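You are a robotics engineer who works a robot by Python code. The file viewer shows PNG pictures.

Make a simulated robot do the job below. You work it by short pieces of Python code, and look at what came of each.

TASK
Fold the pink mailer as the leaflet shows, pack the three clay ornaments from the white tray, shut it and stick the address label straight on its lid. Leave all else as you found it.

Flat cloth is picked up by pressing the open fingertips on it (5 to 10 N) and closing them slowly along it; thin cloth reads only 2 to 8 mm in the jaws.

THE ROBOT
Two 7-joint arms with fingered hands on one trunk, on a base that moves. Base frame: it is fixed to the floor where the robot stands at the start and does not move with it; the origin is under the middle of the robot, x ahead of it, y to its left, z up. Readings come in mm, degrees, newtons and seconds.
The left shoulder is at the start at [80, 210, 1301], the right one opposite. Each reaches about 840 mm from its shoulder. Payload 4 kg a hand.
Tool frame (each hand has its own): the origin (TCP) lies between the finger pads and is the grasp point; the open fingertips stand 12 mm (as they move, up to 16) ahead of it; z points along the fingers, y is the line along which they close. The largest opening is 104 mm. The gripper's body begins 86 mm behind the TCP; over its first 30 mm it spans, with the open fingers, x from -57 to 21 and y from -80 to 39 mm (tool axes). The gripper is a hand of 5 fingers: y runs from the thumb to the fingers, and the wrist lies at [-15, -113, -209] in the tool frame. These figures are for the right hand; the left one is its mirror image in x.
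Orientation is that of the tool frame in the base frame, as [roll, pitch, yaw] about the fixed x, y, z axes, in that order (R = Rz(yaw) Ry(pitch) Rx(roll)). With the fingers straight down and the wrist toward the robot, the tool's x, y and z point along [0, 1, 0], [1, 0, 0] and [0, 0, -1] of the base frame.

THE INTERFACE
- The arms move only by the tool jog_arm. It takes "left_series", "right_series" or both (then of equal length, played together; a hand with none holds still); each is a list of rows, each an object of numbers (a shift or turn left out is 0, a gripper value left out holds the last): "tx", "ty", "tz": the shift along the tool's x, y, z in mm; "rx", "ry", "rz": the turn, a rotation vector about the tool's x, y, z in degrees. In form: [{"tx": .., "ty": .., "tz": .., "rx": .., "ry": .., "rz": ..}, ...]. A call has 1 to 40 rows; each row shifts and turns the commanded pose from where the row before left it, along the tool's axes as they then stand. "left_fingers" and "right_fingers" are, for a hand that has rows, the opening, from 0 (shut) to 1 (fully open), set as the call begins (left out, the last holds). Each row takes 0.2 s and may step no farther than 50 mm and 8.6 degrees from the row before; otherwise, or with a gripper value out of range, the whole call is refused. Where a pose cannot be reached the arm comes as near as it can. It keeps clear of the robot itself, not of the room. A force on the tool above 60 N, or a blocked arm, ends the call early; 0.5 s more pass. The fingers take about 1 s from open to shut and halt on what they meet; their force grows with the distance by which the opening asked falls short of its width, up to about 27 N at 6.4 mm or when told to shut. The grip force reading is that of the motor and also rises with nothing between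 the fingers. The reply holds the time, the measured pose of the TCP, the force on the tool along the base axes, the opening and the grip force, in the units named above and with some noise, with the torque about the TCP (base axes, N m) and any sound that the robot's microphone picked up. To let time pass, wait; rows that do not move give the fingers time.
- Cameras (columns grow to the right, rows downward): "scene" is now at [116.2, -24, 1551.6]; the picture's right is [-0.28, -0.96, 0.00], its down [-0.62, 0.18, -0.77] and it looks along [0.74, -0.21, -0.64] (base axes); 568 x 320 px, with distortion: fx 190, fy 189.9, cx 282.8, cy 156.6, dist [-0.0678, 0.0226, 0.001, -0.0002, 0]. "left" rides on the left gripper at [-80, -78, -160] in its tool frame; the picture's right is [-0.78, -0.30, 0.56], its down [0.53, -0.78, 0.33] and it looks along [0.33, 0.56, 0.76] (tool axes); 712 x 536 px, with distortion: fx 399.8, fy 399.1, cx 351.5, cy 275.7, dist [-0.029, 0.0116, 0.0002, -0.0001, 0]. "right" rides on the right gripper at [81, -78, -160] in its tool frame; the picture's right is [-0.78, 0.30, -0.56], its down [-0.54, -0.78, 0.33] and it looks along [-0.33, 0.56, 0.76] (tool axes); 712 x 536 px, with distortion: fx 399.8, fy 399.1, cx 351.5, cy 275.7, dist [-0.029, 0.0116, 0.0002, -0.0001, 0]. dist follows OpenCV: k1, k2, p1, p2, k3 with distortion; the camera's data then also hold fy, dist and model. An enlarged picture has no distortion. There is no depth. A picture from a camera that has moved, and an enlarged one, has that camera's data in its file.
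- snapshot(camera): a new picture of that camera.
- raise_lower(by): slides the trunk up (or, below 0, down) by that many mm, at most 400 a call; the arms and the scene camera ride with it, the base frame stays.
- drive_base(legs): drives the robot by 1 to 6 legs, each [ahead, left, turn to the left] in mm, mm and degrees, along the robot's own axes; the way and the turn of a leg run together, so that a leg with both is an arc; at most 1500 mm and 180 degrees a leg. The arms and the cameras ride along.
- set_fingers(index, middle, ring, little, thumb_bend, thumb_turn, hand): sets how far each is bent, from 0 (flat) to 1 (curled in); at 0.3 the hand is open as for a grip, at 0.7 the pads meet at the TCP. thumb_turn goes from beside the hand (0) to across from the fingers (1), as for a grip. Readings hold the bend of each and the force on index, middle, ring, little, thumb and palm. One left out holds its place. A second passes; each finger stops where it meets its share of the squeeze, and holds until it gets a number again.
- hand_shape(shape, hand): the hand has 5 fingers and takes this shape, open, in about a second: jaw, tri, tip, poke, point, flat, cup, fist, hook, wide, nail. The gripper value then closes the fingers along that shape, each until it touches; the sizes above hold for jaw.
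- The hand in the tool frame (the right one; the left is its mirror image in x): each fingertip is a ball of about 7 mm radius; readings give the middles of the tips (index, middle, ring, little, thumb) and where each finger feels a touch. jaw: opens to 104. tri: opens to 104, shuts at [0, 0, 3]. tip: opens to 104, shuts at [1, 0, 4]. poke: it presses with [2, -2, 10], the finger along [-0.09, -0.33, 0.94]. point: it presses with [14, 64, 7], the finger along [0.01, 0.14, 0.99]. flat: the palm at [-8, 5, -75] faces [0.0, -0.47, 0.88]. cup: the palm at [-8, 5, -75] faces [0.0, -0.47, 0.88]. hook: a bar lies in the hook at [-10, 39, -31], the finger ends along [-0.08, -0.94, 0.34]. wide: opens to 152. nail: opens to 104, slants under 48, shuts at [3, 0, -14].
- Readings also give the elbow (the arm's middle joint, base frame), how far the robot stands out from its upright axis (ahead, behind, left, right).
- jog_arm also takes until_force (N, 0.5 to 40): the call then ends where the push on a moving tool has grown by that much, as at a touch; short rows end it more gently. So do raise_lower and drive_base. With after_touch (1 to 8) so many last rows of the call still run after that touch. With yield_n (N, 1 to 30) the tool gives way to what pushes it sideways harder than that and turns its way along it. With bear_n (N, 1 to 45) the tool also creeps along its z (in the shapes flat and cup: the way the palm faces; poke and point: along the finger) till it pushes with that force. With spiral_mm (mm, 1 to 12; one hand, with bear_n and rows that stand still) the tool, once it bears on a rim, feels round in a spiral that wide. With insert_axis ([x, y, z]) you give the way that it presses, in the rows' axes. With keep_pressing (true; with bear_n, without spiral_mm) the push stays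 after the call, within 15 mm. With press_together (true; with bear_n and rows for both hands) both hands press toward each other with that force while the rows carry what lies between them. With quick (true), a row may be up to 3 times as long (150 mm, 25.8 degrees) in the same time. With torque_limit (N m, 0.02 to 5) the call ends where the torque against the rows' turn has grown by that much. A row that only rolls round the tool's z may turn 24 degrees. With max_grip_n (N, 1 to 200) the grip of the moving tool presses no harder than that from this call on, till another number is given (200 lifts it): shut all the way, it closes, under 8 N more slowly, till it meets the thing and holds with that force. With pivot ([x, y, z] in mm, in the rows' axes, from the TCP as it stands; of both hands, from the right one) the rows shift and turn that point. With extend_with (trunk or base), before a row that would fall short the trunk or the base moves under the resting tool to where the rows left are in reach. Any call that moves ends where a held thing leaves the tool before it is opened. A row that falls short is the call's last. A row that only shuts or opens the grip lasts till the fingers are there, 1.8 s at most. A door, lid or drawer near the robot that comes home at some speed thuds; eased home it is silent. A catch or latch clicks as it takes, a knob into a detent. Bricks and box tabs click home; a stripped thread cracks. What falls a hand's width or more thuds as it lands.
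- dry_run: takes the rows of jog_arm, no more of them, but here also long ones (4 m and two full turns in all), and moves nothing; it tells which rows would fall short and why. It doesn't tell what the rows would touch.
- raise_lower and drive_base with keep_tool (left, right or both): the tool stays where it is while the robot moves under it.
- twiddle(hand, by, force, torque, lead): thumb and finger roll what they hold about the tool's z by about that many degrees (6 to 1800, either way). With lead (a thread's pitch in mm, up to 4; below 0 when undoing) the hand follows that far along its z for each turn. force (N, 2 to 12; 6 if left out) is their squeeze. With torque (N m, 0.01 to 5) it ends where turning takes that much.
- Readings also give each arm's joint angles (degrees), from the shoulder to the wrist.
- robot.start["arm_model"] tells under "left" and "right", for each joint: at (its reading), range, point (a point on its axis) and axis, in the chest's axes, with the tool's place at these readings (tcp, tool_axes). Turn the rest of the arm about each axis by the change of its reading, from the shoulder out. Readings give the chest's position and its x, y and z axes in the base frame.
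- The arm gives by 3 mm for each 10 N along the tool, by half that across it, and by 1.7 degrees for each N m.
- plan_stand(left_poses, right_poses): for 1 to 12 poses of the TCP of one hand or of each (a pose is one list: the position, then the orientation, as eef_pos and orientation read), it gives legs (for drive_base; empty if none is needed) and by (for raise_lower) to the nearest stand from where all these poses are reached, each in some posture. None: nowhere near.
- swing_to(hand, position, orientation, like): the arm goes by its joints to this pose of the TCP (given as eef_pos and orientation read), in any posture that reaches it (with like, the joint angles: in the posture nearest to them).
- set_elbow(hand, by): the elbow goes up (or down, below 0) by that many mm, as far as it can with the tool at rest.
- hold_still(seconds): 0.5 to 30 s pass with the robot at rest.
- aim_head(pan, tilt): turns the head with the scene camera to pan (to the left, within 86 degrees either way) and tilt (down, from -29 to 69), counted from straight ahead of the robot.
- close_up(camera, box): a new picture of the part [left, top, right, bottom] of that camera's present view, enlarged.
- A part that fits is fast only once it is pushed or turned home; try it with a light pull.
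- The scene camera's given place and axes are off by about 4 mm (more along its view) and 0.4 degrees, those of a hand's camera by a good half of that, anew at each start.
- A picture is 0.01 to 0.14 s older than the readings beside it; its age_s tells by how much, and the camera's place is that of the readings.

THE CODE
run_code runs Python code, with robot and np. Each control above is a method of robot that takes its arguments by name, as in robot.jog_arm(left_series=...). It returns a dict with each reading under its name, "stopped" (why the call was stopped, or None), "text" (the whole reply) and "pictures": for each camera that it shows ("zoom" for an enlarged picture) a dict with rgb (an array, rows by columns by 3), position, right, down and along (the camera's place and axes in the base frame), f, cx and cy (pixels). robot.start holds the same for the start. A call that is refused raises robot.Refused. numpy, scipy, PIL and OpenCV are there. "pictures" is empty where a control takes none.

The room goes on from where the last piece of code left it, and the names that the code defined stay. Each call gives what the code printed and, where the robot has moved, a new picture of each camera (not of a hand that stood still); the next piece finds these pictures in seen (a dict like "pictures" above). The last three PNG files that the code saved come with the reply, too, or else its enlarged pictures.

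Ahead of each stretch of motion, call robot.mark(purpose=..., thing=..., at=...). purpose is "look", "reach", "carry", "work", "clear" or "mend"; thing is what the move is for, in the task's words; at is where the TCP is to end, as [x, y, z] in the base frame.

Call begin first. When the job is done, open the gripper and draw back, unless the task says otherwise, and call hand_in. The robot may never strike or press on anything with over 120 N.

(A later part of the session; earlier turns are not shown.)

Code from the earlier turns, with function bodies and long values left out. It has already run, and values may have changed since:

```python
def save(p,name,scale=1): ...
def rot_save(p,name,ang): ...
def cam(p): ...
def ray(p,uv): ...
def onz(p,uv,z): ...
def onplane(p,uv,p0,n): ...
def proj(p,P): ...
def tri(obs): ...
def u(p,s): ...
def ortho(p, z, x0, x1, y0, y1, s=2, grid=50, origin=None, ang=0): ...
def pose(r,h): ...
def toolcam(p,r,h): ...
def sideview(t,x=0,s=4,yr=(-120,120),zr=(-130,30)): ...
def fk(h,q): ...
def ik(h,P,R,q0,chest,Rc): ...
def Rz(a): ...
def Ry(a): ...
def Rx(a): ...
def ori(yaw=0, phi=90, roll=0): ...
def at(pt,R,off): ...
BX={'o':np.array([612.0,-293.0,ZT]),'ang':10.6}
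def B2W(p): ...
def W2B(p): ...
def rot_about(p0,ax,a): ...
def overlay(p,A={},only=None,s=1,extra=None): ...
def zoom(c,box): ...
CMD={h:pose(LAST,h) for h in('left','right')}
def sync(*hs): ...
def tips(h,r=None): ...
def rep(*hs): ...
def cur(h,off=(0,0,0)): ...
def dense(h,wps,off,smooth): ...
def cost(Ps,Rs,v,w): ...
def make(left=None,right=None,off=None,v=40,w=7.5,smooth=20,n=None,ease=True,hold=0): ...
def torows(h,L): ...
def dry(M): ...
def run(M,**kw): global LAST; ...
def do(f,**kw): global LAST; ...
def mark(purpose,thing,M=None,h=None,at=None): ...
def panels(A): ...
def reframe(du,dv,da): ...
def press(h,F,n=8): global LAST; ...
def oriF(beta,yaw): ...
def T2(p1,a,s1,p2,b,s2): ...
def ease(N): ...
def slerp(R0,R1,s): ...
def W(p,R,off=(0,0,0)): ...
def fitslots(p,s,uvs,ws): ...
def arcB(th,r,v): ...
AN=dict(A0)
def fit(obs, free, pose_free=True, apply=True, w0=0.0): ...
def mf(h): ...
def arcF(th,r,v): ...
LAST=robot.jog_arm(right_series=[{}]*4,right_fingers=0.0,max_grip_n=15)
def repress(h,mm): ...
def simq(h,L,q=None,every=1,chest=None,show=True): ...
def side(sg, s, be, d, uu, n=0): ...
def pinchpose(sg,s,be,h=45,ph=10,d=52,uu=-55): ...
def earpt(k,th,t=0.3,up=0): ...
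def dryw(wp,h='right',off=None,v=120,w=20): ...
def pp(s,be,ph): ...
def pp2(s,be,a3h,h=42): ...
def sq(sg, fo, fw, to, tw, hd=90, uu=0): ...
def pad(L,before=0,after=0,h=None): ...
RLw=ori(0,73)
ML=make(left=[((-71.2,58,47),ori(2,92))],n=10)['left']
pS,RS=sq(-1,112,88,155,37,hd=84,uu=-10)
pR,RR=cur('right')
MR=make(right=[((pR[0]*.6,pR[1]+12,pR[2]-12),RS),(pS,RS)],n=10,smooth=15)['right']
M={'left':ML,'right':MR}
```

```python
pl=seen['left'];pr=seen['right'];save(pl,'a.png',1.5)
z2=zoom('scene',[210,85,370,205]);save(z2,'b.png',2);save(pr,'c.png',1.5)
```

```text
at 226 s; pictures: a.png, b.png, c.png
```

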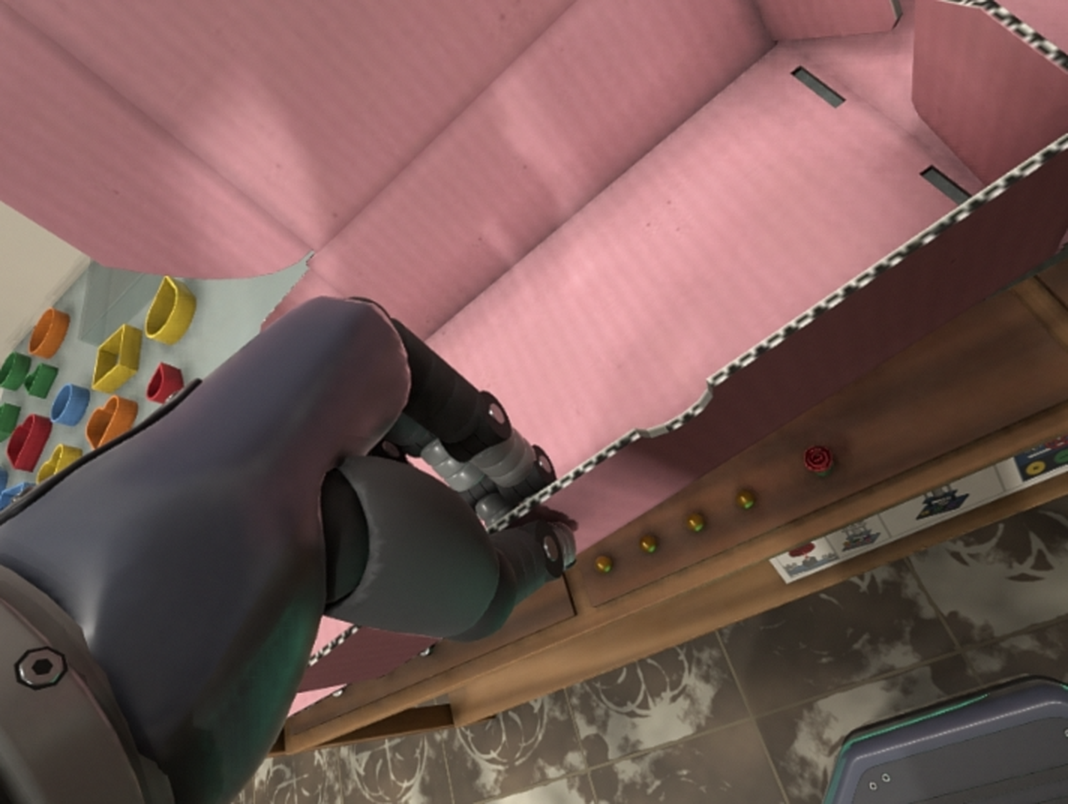

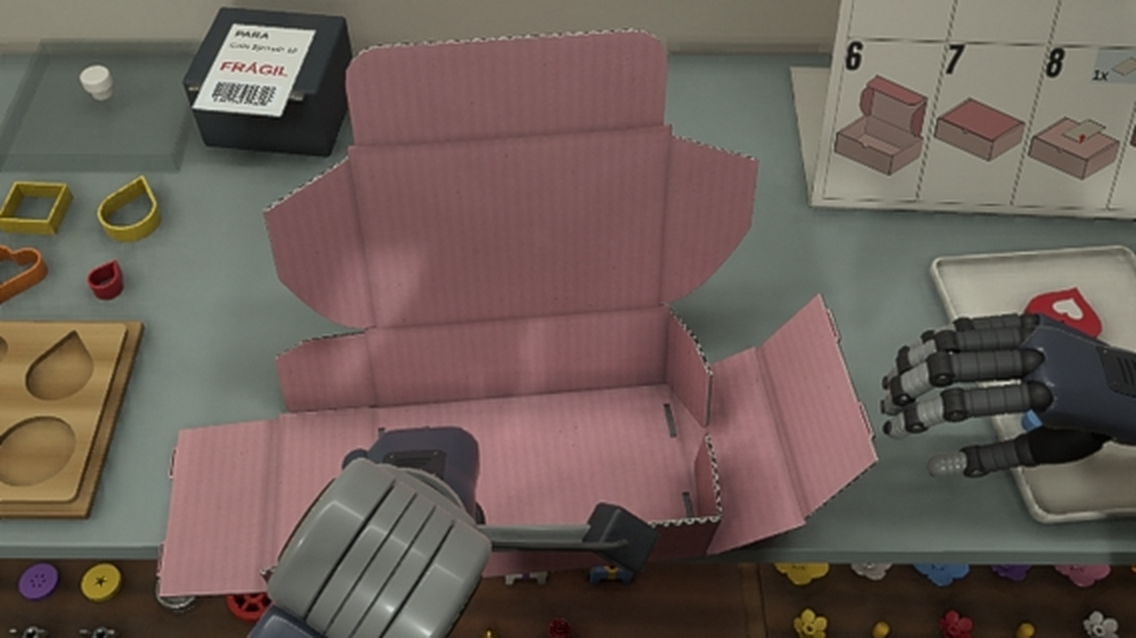

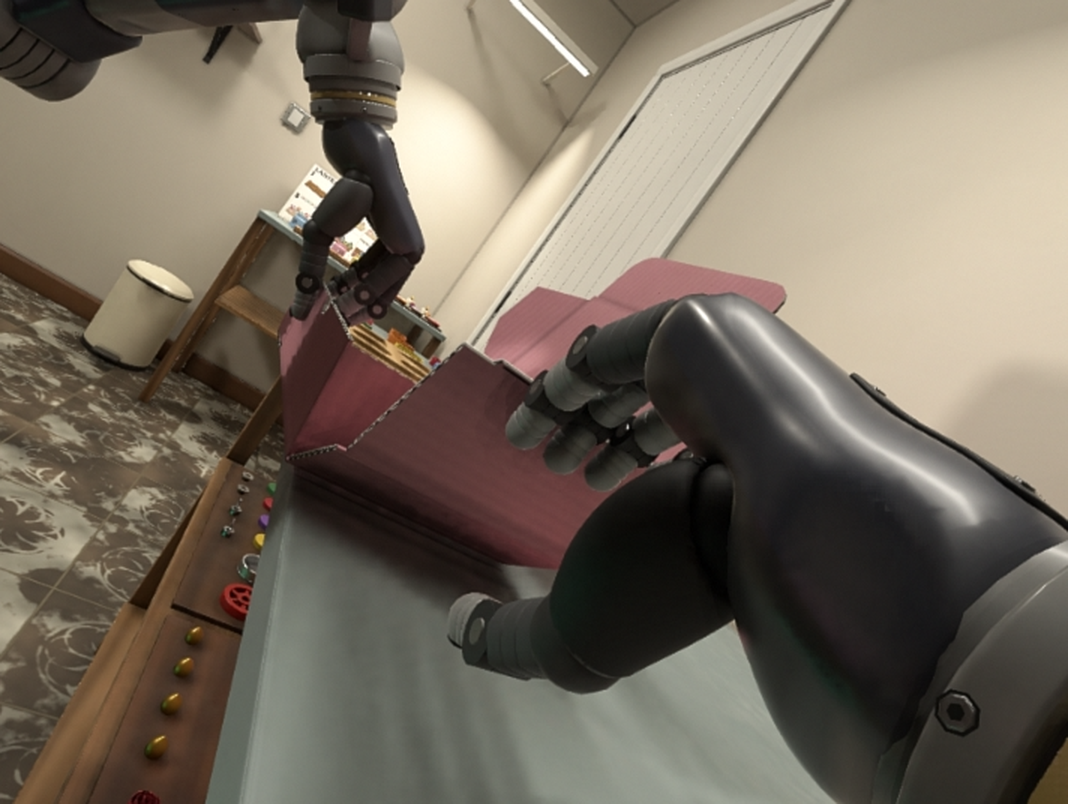

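```python
obs=[(pl,1.5,'slotr1',0,(837,108)),(pl,1.5,'slotr1',3,(791,73)),(pl,1.5,'slotr-1',0,(920,172)),(pl,1.5,'b',2,(308,256)),(pl,1.5,'br',1,(897,24)),(pl,1.5,'fr',1,(918,115)),
(z2,2,'s2l',1,(160,595)),(z2,2,'s2l',10,(180,430)),(z2,2,'f',3,(718,519)),(z2,2,'b',3,(668,305)),(z2,2,'lid',3,(671,125)),(z2,2,'lid',2,(350,146)),(z2,2,'sr',1,(805,524)),(z2,2,'s2r',1,(877,459)),(z2,2,'s2r',10,(821,294)),(z2,2,'fr',3,(708,435)),(z2,2,'br',3,(710,373)),(z2,2,'sr',0,(708,555)),(pr,1.5,'s2r',1,(468,345)),(pr,1.5,'sr',1,(336,447)),(pr,1.5,'sr',0,(288,459)),(pr,1.5,'f',3,(328,283))]
fit(obs,['b','br','f','fr','sr','s1r','s2r','lid']);print(BX)
save(overlay(pl,AN,s=1.5),'a.png');save(overlay(z2,AN,s=2),'b.png');save(overlay(pr,AN,s=1.5),'c.png');rep()
```

```text
pose [7.1 4.8 4.1] {'b': 67.5, 'br': 76.7, 'f': 76.8, 'fr': 86.8, 'sr': 31.5, 's1r': 32.5, 's2r': 0.1, 'lid': 5.8} res [ 1.6  1.3  1.6  2.3  1.8  3.9  1.3  1.8  9.6  1.8  0.3  0.8  2.6  3.2
  1.7  3.6  0.8  2.8  1.4  2.2  1.  23.1]
{'o': array([ 531. , -309.9,  823. ]), 'ang': np.float64(15.64545226168324)}
t 225.7 stopped None ["left joints allow a turn about the tool's z of: [250.0, -40.0]", "right joints allow a turn about the tool's z of: [80.0, -260.0]"]
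  left tcp [-74.8  60.   44.7] err [-0.5  1.3 -2.3] 0.1 F [-0.5 -0.4 -0.2] w 0.0 ff [17.8, 3.8, 2.5, 0.7, 24.7, 0.1] q [-19, 2, -20, 118, -22, -92, 36]
    idx [-71.5  54.3  40.8] mid [-69.6  70.8  42.1] thumb [-82.8  59.1  42.7]
  right tcp [ -34.6 -251.9   67.3] err [1.3 1.1 0.9] 0.4 F [0.7 0.5 0.4] w 51.4 ff [0.0, 0.1, 0.0, 0.0, 0.1, 0.1] q [60, 41, -51, 49, -66, 108, 77]
    idx [ -37.  -226.5   90.3] mid [ -19.1 -229.2   89.9] thumb [ -38.3 -271.6   39.9]
at 226 s; pictures: a.png, b.png, c.png
```

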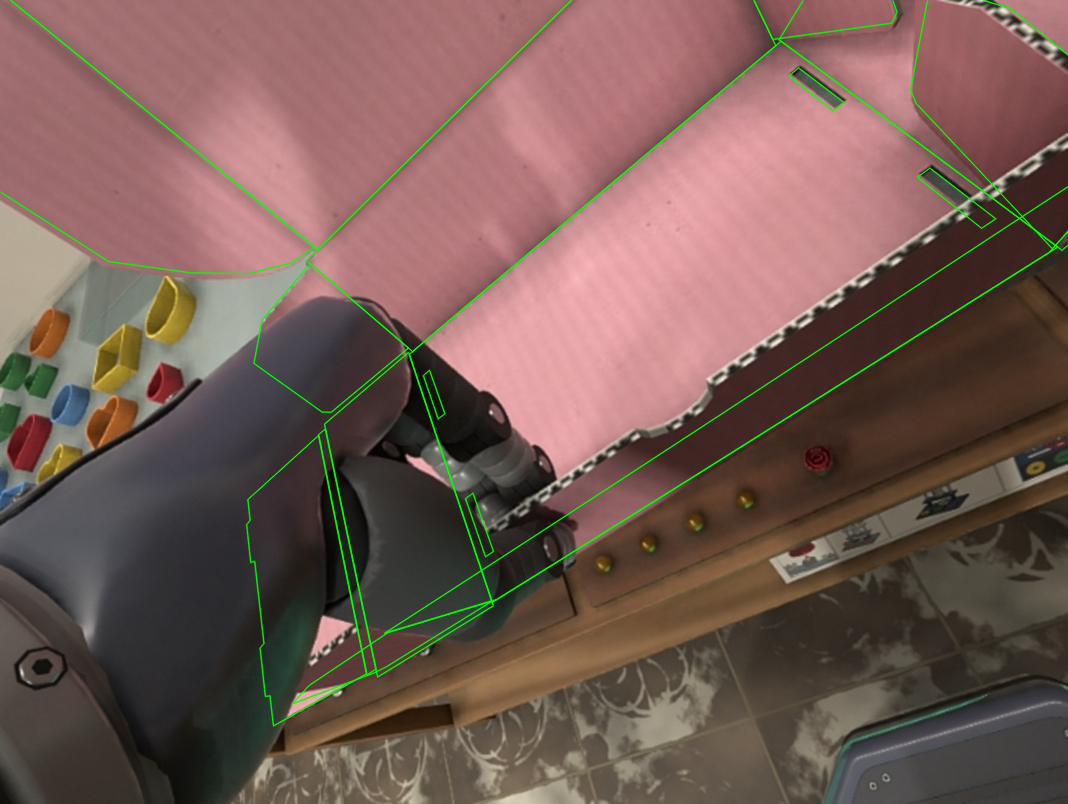

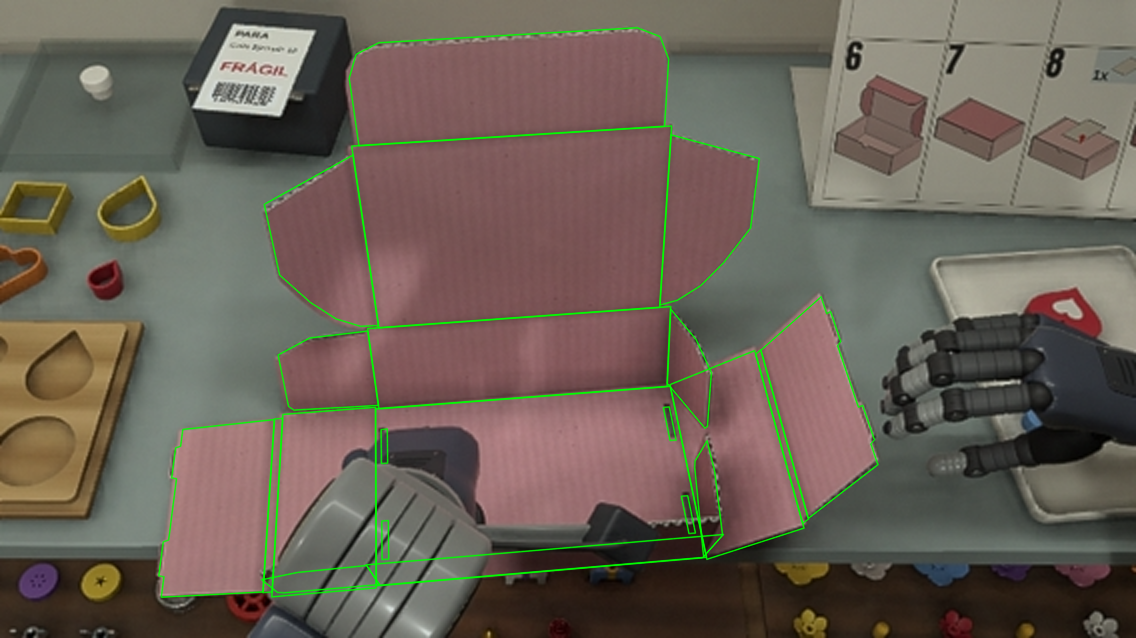

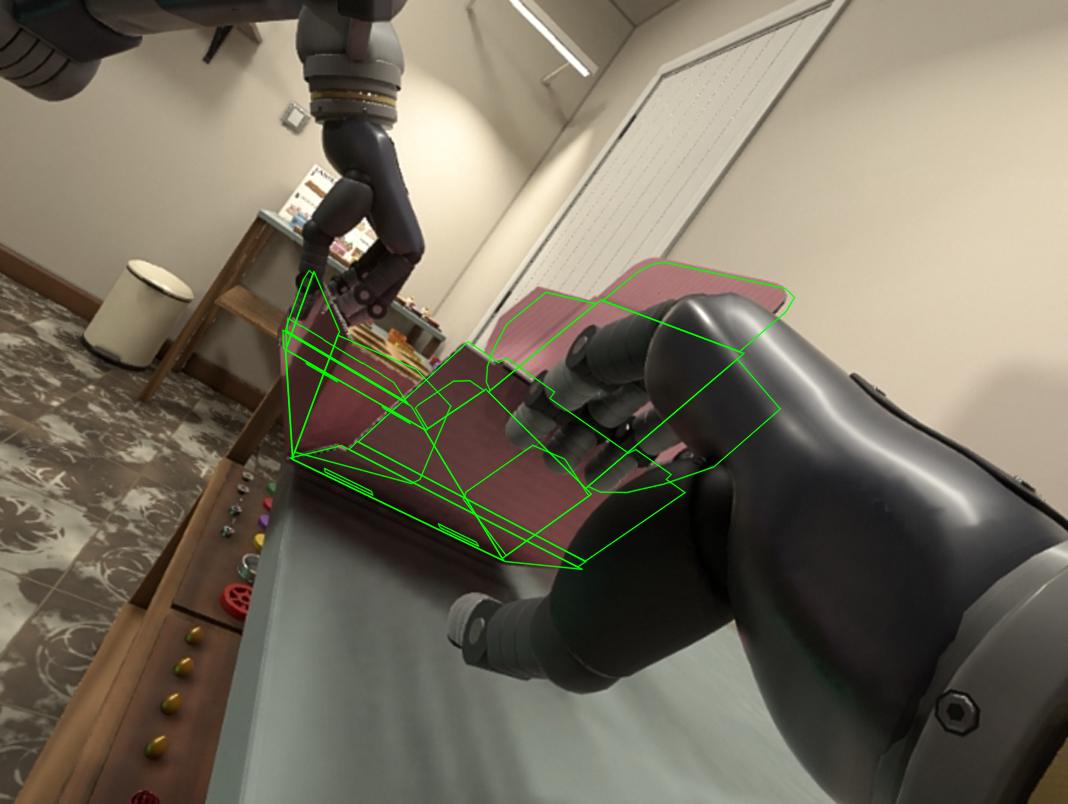

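```python
obs=obs[:-1];AN.update(f=84)
fit(obs,['b','br','f','fr','sr','s1r','s2r','lid']);print(BX)
def ip(o_,w_,hd=84,ph=50,uu=-15,y=33):  # index-tip waypoint
    return (np.array([uu,-112.1-o_,w_]),ori(hd,ph))
IO=np.array([6,33,7.]);print(LAST['right_fingertips'])
a=lambda th,r,v:arcB(th,r,v)+8*np.array([np.sin(np.radians(th)),0,-np.cos(np.radians(th))])
sweep=[((50,-228,135),ori(74,50)),((140,-185,155),ori(62,50)),(a(64,172,-143),ori(60,50))]+[(a(t,172,-143),ori(62,50)) for t in(72,82,92)]+[(a(88,172,-182),ori(66,50)),((25,-228,135),ori(78,50)),ip(110,92)]
print(np.round([w[0] for w in sweep]))
M=make(right=sweep,off={'right':IO},v=30,smooth=8);dry(M);simq('right',M['right'],every=2)
```

```text
pose [ 0.5 -0.4  0.1] {'b': 68.0, 'br': 76.9, 'f': 84.7, 'fr': 84.6, 'sr': 31.2, 's1r': 33.1, 's2r': 0.0, 'lid': 5.4} res [1.6 1.2 1.2 2.2 1.9 1.2 1.5 2.  1.8 1.9 0.3 0.8 1.8 2.4 1.1 0.9 0.8 2.
 1.  2.7 1.4]
{'o': array([ 531.6, -310.1,  823. ]), 'ang': np.float64(15.756076985490457)}
[[7.1, 33.4, 3.9], [-11.0, 33.5, 4.5], [-27.2, 34.5, 0.0], [-43.4, 35.8, -11.0], [0.0, -33.9, 2.4]]
[[  50. -228.  135.]
 [ 140. -185.  155.]
 [ 154. -143.  153.]
 [ 132. -143.  163.]
 [ 103. -143.  171.]
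 [  73. -143.  174.]
 [  85. -182.  173.]
 [  25. -228.  135.]
 [ -15. -222.   92.]]
DRY {'right': 18} every row is in reach
right fingertips at the last pose, as now bent (base frame): [[577.0, -529.0, 917.0], [595.0, -526.0, 917.0], [611.0, -525.0, 921.0], [628.0, -529.0, 931.0], [593.0, -580.0, 875.0]]
0 [ -23. -254.   75.] [58, 43, -50, 47, -66, 106, 78] e 0.0 elbow [-321. -352.  165.]
2 [  26. -257.  106.] [54, 49, -49, 48, -66, 99, 84] e 0.0 elbow [-294. -365.  187.]
4 [  77. -243.  126.] [49, 52, -48, 49, -67, 90, 90] e 0.0 elbow [-272. -364.  199.]
6 [ 127. -216.  138.] [44, 53, -47, 50, -68, 78, 94] e 0.0 elbow [-254. -354.  201.]
8 [ 131. -172.  143.] [43, 49, -49, 58, -71, 71, 100] e 0.0 elbow [-259. -343.  188.]
10 [  74. -172.  157.] [53, 43, -52, 74, -74, 74, 107] e 0.0 elbow [-305. -345.  166.]
12 [  70. -219.  151.] [52, 49, -49, 61, -68, 85, 98] e 0.0 elbow [-288. -362.  188.]
14 [  31. -253.  124.] [53, 51, -50, 51, -67, 98, 88] e 0.0 elbow [-289. -371.  196.]
16 [  -5. -254.   85.] [54, 49, -52, 48, -68, 104, 80] e 0.0 elbow [-297. -366.  187.]
17 [ -12. -252.   76.] [55, 48, -53, 47, -69, 105, 79] e 0.0 elbow [-300. -365.  185.]
at 226 s; pictures: scene
```

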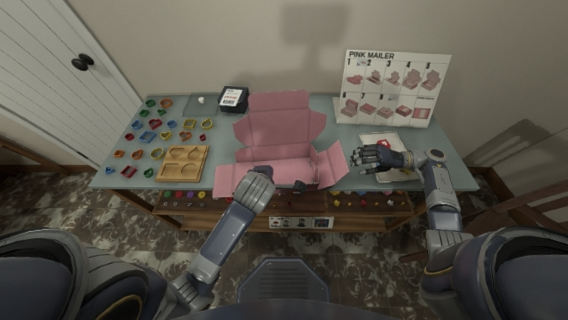

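```python
IO=np.array([7,33.4,4.])
sweep=sweep[:-2]+[((25,-234,138),ori(78,50)),ip(119,98),ip(104,91)]
M=make(right=sweep,off={'right':IO},v=28,smooth=8)
mark('work','pink mailer: back wall',M);run(M)
M=make(right=[ip(62,104),ip(24,115),ip(-8,115,ph=46)],off={'right':IO},v=20,smooth=10)
mark('work','pink mailer: right inner panel',M);run(M);rep('left')
```

```text
t 230.1 stopped None ["right joints allow a turn about the tool's z of: [80.0, -260.0]"]
  right tcp [ -12.6 -245.2   73. ] err [-1.7 -0.4  0.4] 0.3 F [ 1.  -0.3 -0.5] w 51.6 ff [0.0, 0.0, 0.0, 0.0, 0.1, 0.1] q [56, 48, -56, 50, -68, 103, 80]
    idx [ -15.4 -216.7   90.8] mid [   1.4 -217.9   90.9] thumb [ -15.3 -269.6   49.5]
t 232.1 stopped None ["right joints allow a turn about the tool's z of: [70.0, -270.0]"]
  right tcp [ -10.8 -130.1   93.7] err [ 0.   1.4 -1. ] 0.2 F [ 1.1 -1.2 -0.3] w 51.5 ff [0.7, 0.0, 0.1, 0.0, 0.0, 0.1] q [54, 38, -58, 69, -68, 91, 90]
    idx [ -13.7 -103.5  112.7] mid [   3.  -104.2  113.7] thumb [ -13.2 -152.7   68.4]
t 232.1 stopped None ["right joints allow a turn about the tool's z of: [70.0, -270.0]"]
  left tcp [-75.   61.   44.8] err [-0.4  1.7 -2.2] 0.2 F [ 0.1 -0.5  1.5] w 0.0 ff [19.3, 2.2, 2.7, 0.3, 24.6, 0.0] q [-19, 2, -20, 118, -22, -92, 36]
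    idx [-71.8  54.2  40.5] mid [-70.   72.2  41. ] thumb [-83.1  59.9  41.7]
at 232 s; pictures: scene, right
```

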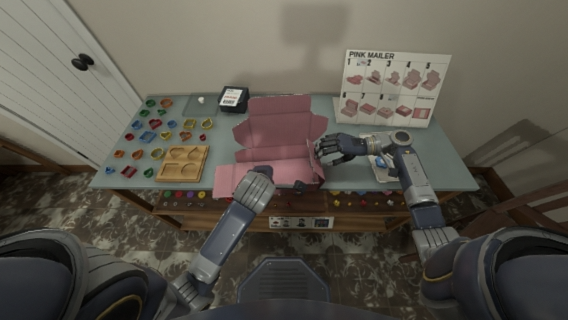

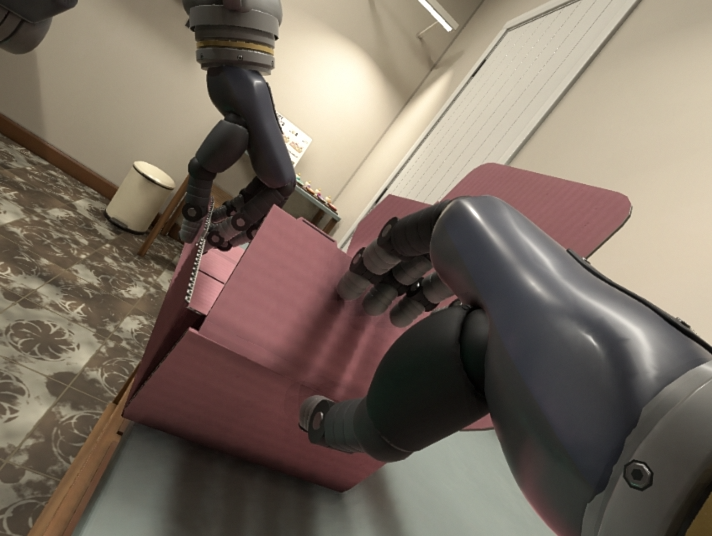

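```python
pl=robot.snapshot(camera='left')['pictures']['left'];pr=seen['right'];A={**AN,'b':78,'lid':2,'sr':80,'s1r':45,'s2r':0};save(overlay(pl,A,s=1.5),'a.png')
z2=zoom('scene',[210,85,370,205]);save(z2,'b.png',2);save(overlay(pr,A,s=1.5),'c.png')
```

```text
at 232 s; pictures: a.png, b.png, c.png
```

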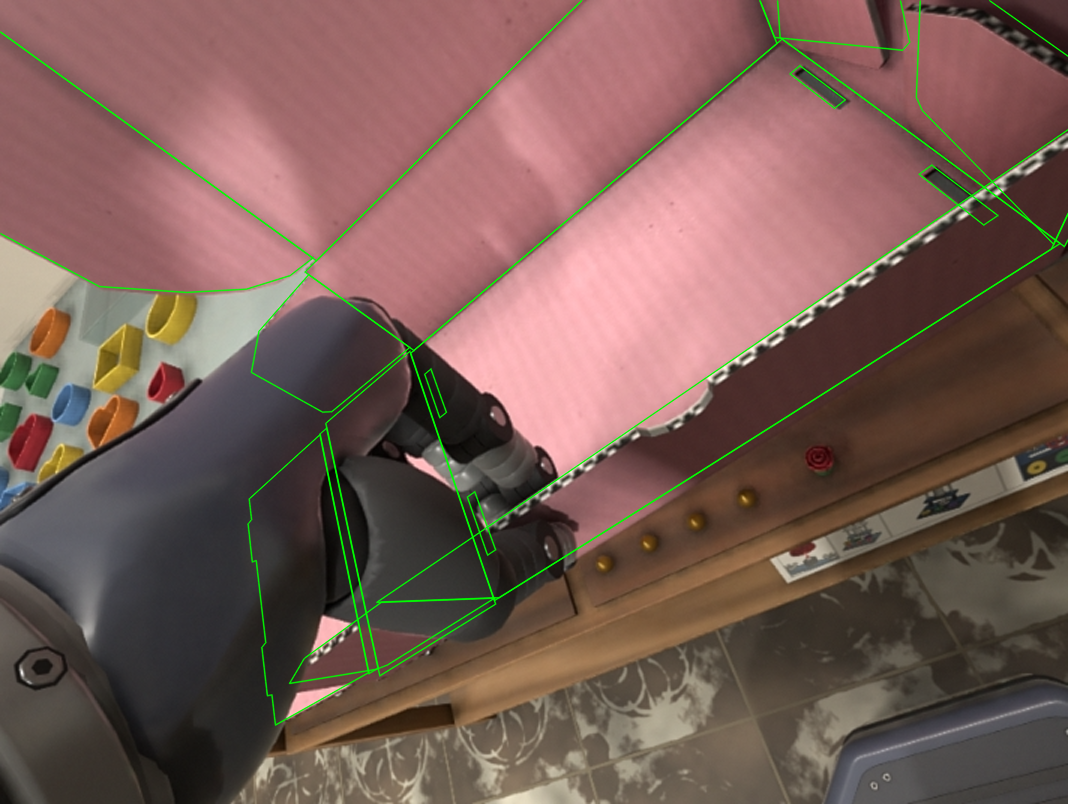

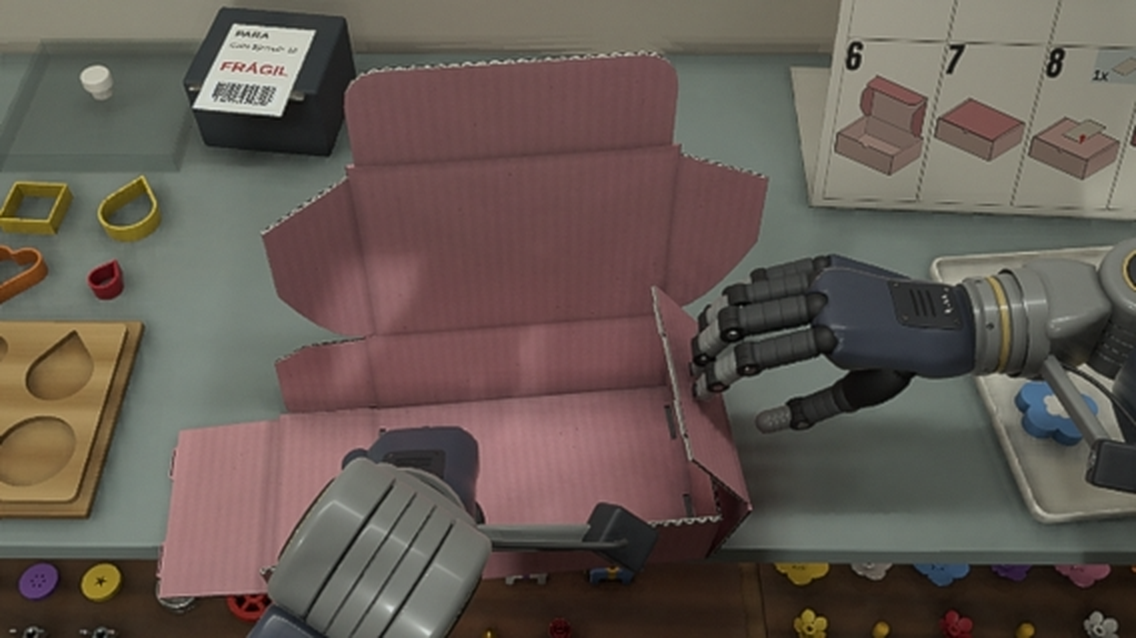

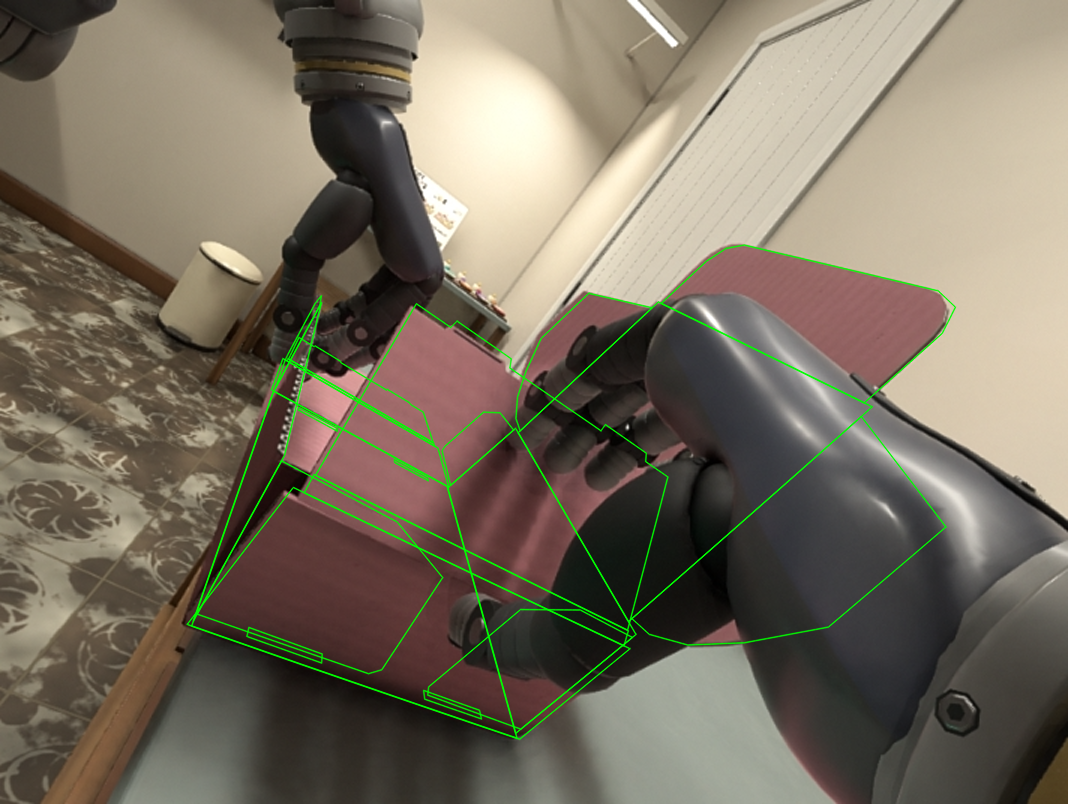

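```python
AN.update(b=79,lid=2,f=83.5,sr=78,s1r=48,s2r=0)
def sq(sg,fo,fw,to,tw,hd=90,uu=0):
    F=np.array([uu,sg*(112.1+fo),fw]);T=np.array([uu,sg*(112.1+to),tw]);ph=np.degrees(np.arctan2(to-fo,fw-tw));R=ori(-sg*hd,ph)
    return (F+T)/2-R@[0,0,3.3],R
wp=[sq(-1,-33,99,14,51,86,-10),sq(-1,-45,82,10.5,44,88,-10),sq(-1,-52,66,9.5,39,89,-10),sq(-1,-55,54,9,35,90,-10)]
M=make(right=wp,v=10,w=6,smooth=8,hold=1);dry(M)
mark('work','pink mailer: right inner panel',M);run(M);rep('left')
pl=robot.snapshot(camera='left')['pictures']['left'];save(pl,'a.png',1.5);save(zoom('scene',[280,120,360,200]),'b.png',2);save(zoom('right',[80,200,400,460]),'c.png',1.5)
```

```text
DRY {'right': 11} every row is in reach
right fingertips at the last pose, as now bent (base frame): [[532.0, -370.0, 876.0], [548.0, -364.0, 876.0], [564.0, -360.0, 880.0], [580.0, -357.0, 892.0], [555.0, -429.0, 858.0]]
t 234.8 stopped None ["right joints allow a turn about the tool's z of: [70.0, -360.0]"]
  right tcp [ -7.4 -91.3  61.4] err [ 2.6 -1.2 13.7] 2.2 F [ 1.8 -2.8 26.1] w 52.9 ff [1.4, 23.0, 0.0, 0.0, 0.0, 0.0] q [47, 44, -66, 78, -86, 83, 103]
    idx [-14.8 -57.7  68.5] mid [  4.  -58.9  69. ] thumb [  -7.5 -122.7   48.4]
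t 234.8 stopped None ["right joints allow a turn about the tool's z of: [70.0, -360.0]"]
  left tcp [-75.5  61.1  44.8] err [-0.9  1.9 -2.2] 0.1 F [1.6 1.  0.5] w 0.0 ff [20.1, 1.9, 2.5, 0.7, 23.8, 0.0] q [-19, 2, -20, 118, -22, -92, 36]
    idx [-72.2  54.3  40.5] mid [-70.1  72.   40.2] thumb [-83.9  61.1  41.7]
at 237 s; pictures: scene, right, a.png, b.png, c.png
```

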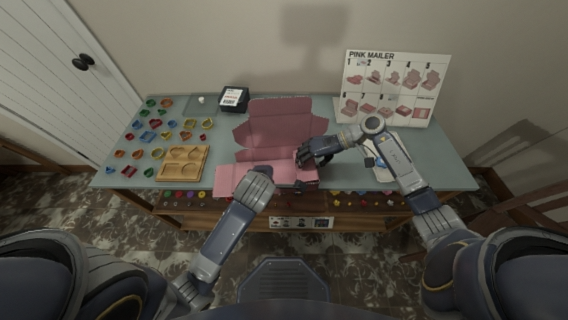

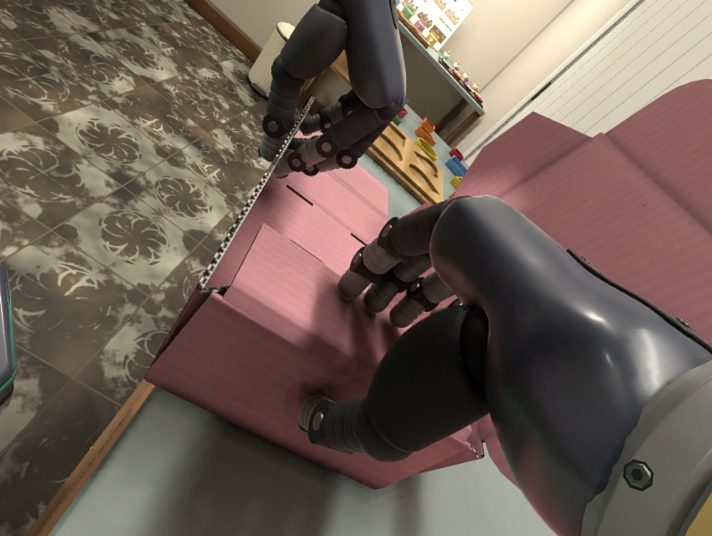

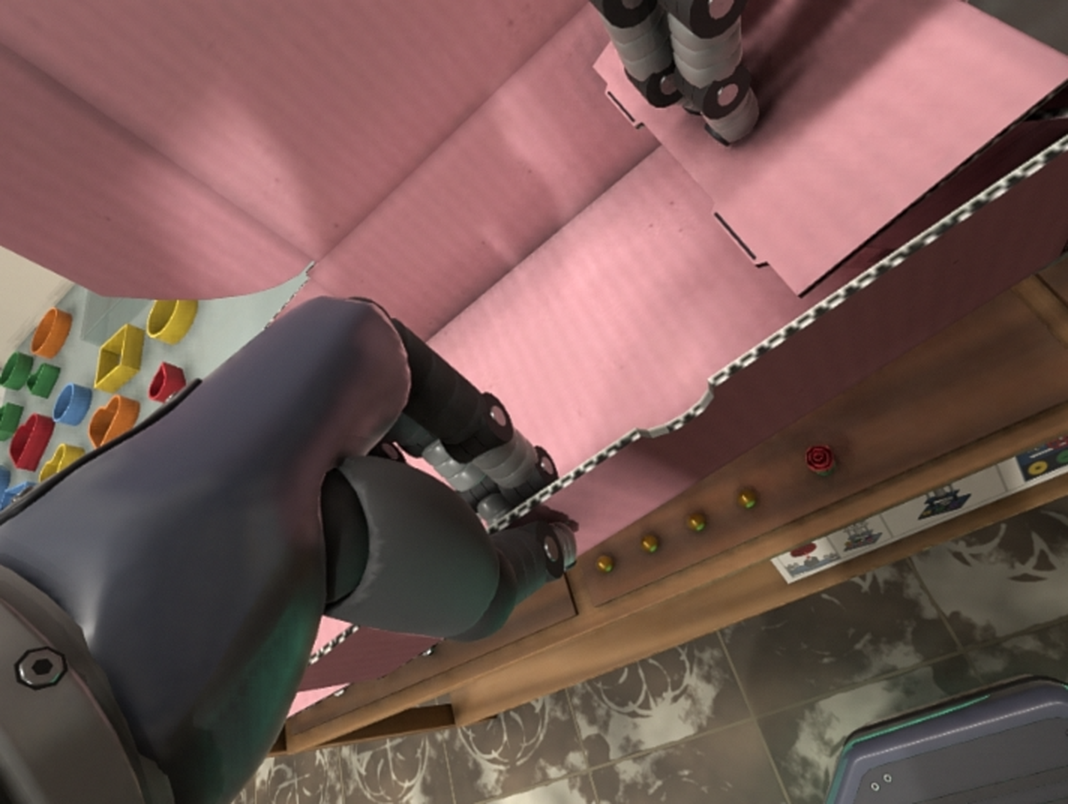

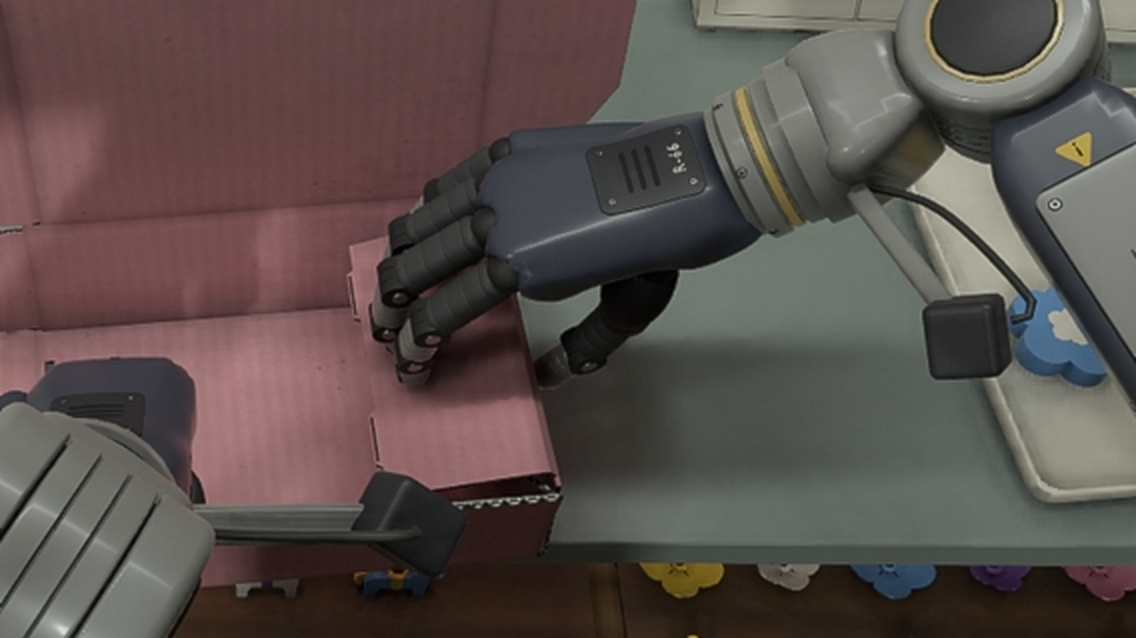

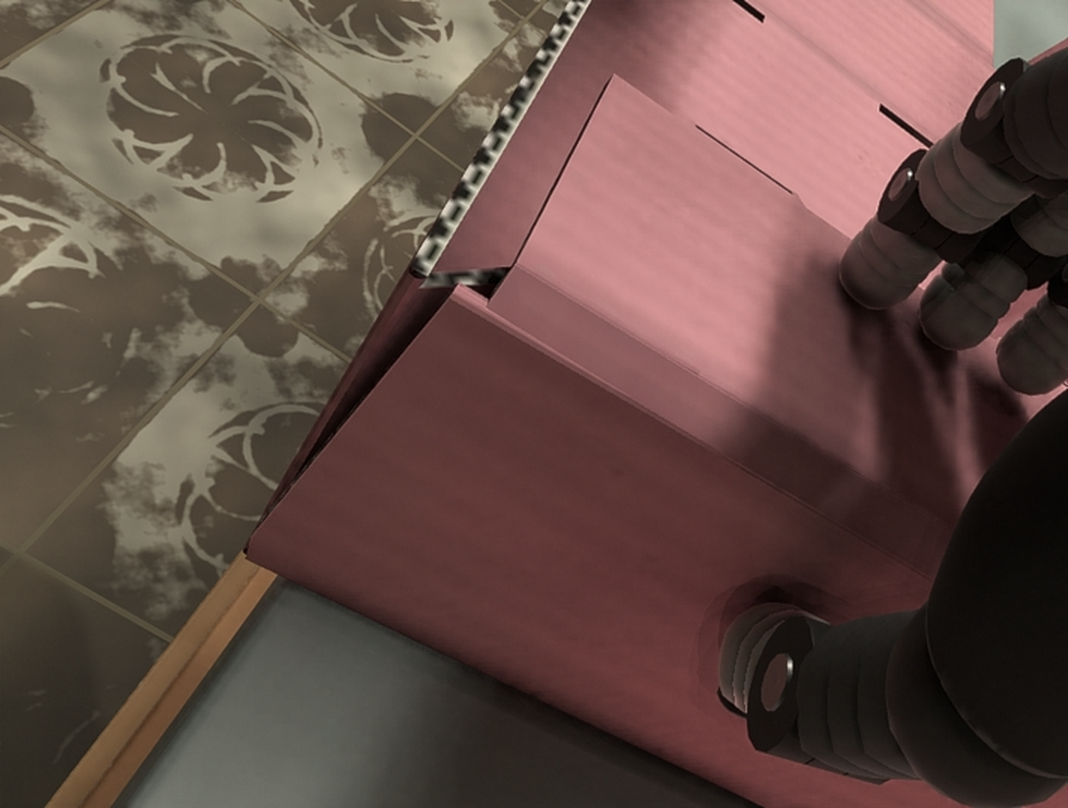

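```python
sync('right');pR,RR=cur('right')
M=make(right=[(pR+[-1,0,1.5],RR)],n=2,ease=False);mark('mend','pink mailer: right inner panel',M);run(M)
pl=robot.snapshot(camera='left')['pictures']['left'];pr=robot.snapshot(camera='right')['pictures']['right']
A={**AN,'b':85,'lid':2,'sr':88,'s1r':70,'s2r':30,'fr':100,'f':83}
zl=zoom('left',[380,0,712,250]);save(overlay(zl,A,s=1.5),'a.png');z2=zoom('scene',[210,85,370,205]);save(overlay(z2,A,s=2),'b.png');z1=zoom('right',[130,200,330,400]);save(overlay(z1,A,s=1.5),'c.png')
```

```text
t 239.0 stopped None ["right joints allow a turn about the tool's z of: [70.0, -360.0]"]
  right tcp [ -8.3 -87.2  62.5] err [ 0.1  4.1 -0.4] 0.2 F [ 1.1  3.4 22.8] w 51.9 ff [0.6, 21.9, 0.0, 0.0, 0.3, 0.0] q [46, 44, -67, 78, -86, 83, 103]
    idx [-13.8 -54.6  68.9] mid [  3.3 -53.   70. ] thumb [  -8.4 -119.7   49.7]
at 239 s; pictures: scene, a.png, b.png, c.png
```

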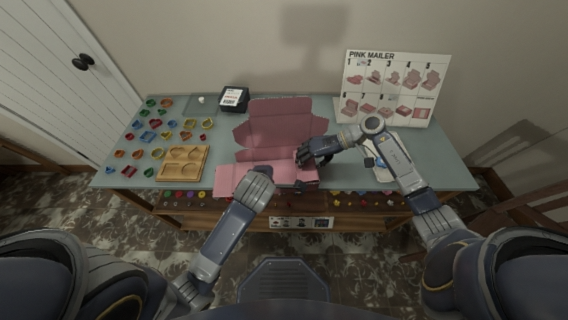

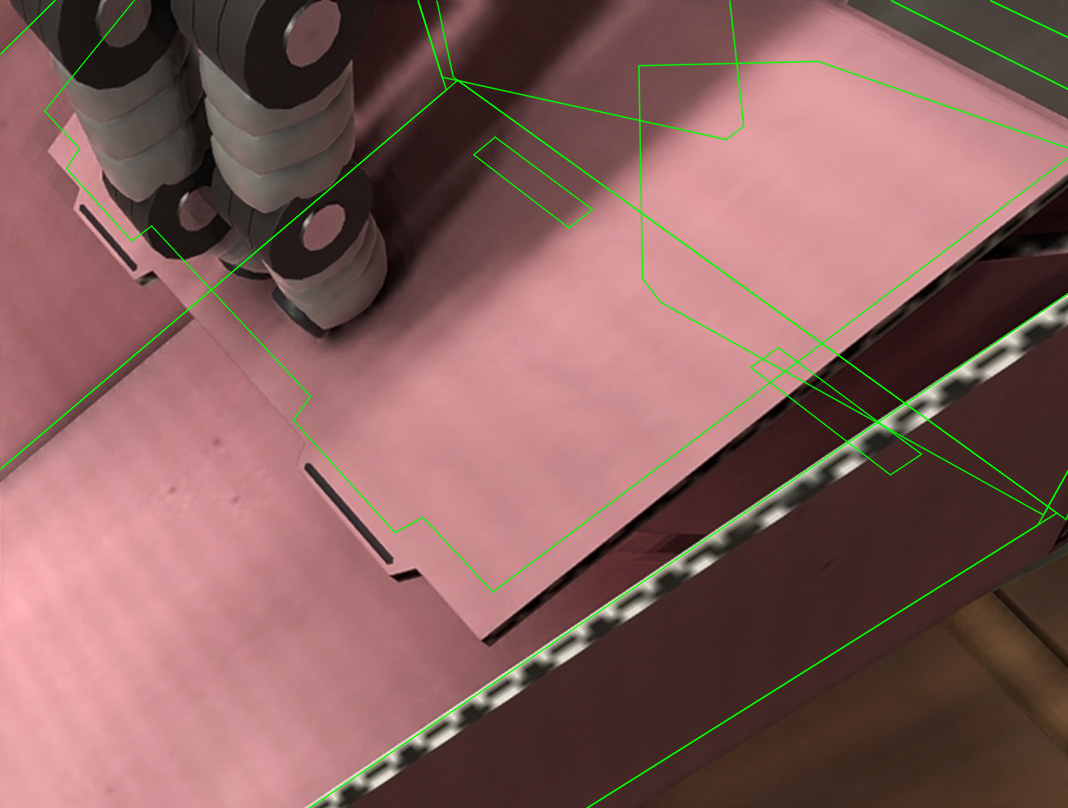

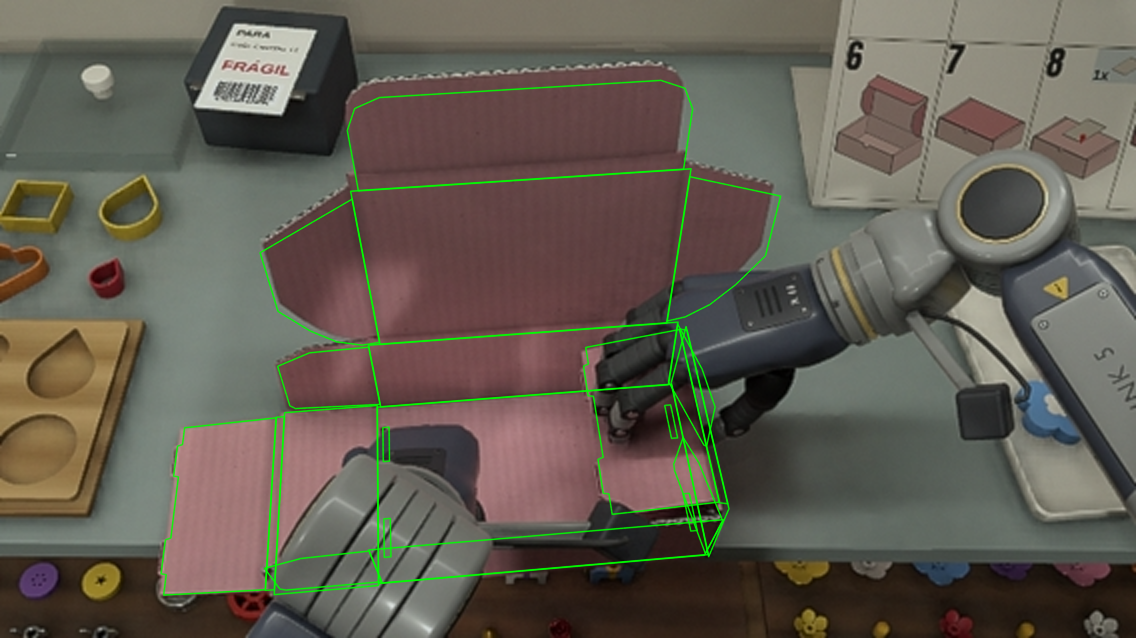

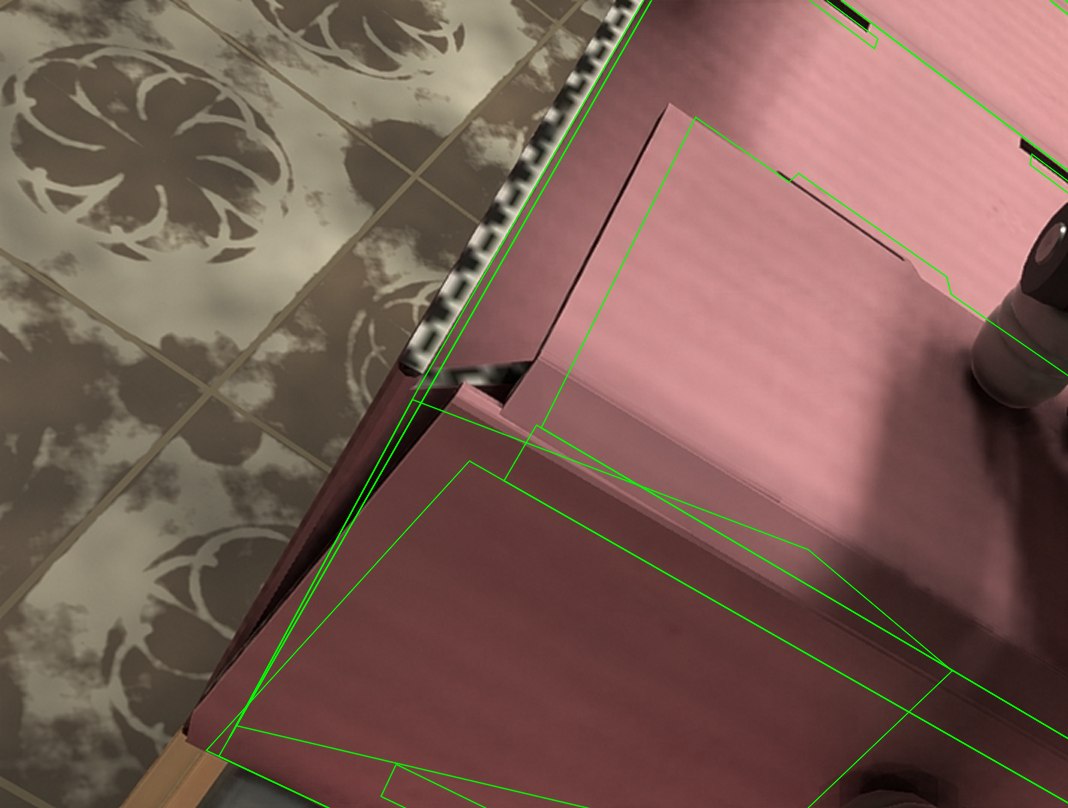

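```python
p_,R_=sq(-1,-55,54,9,35,90,-10);CMD['right']=W(p_+[-1,0,1.5],R_)
wp=[sq(-1,-53,72,11,50,90,-10),sq(-1,-46,90,14,59,90,-10)]
M=make(right=wp,v=10,w=6,smooth=4,hold=1)
mark('mend','pink mailer: right inner panel',M);run(M);rep('left')
pl=robot.snapshot(camera='left')['pictures']['left'];pr=robot.snapshot(camera='right')['pictures']['right']
A={**AN,'b':80,'lid':2,'sr':86,'s1r':55,'s2r':27,'fr':88,'br':86,'f':83}
zl=zoom('left',[380,0,712,250]);save(overlay(zl,A,s=1.5),'a.png');z2=zoom('scene',[210,85,370,205]);save(overlay(z2,A,s=2),'b.png');z1=zoom('right',[120,220,340,440]);save(overlay(z1,A,s=1.5),'c.png')
```

```text
t 240.8 stopped None ["right joints allow a turn about the tool's z of: [70.0, -360.0]"]
  right tcp [ -9.3 -95.4  77.4] err [ 0.7  2.2 -0. ] 0.5 F [-0.2 -1.3 -0.5] w 51.1 ff [0.0, 0.2, 0.0, 0.0, 0.8, 0.0] q [48, 43, -63, 75, -79, 87, 98]
    idx [-14.8 -64.2  88.7] mid [  1.7 -64.4  88. ] thumb [  -9.7 -124.8   58.7]
t 240.8 stopped None ["right joints allow a turn about the tool's z of: [70.0, -360.0]"]
  left tcp [-74.5  59.1  45.3] err [ 0.1 -0.2 -1.7] 0.1 F [-0.   0.9  0.2] w 0.0 ff [19.0, 0.6, 2.3, 1.1, 22.9, 0.1] q [-19, 2, -20, 118, -22, -93, 36]
    idx [-71.2  52.3  41. ] mid [-68.7  70.5  41.2] thumb [-82.9  59.   42.2]
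at 241 s; pictures: scene, right, a.png, b.png, c.png
```

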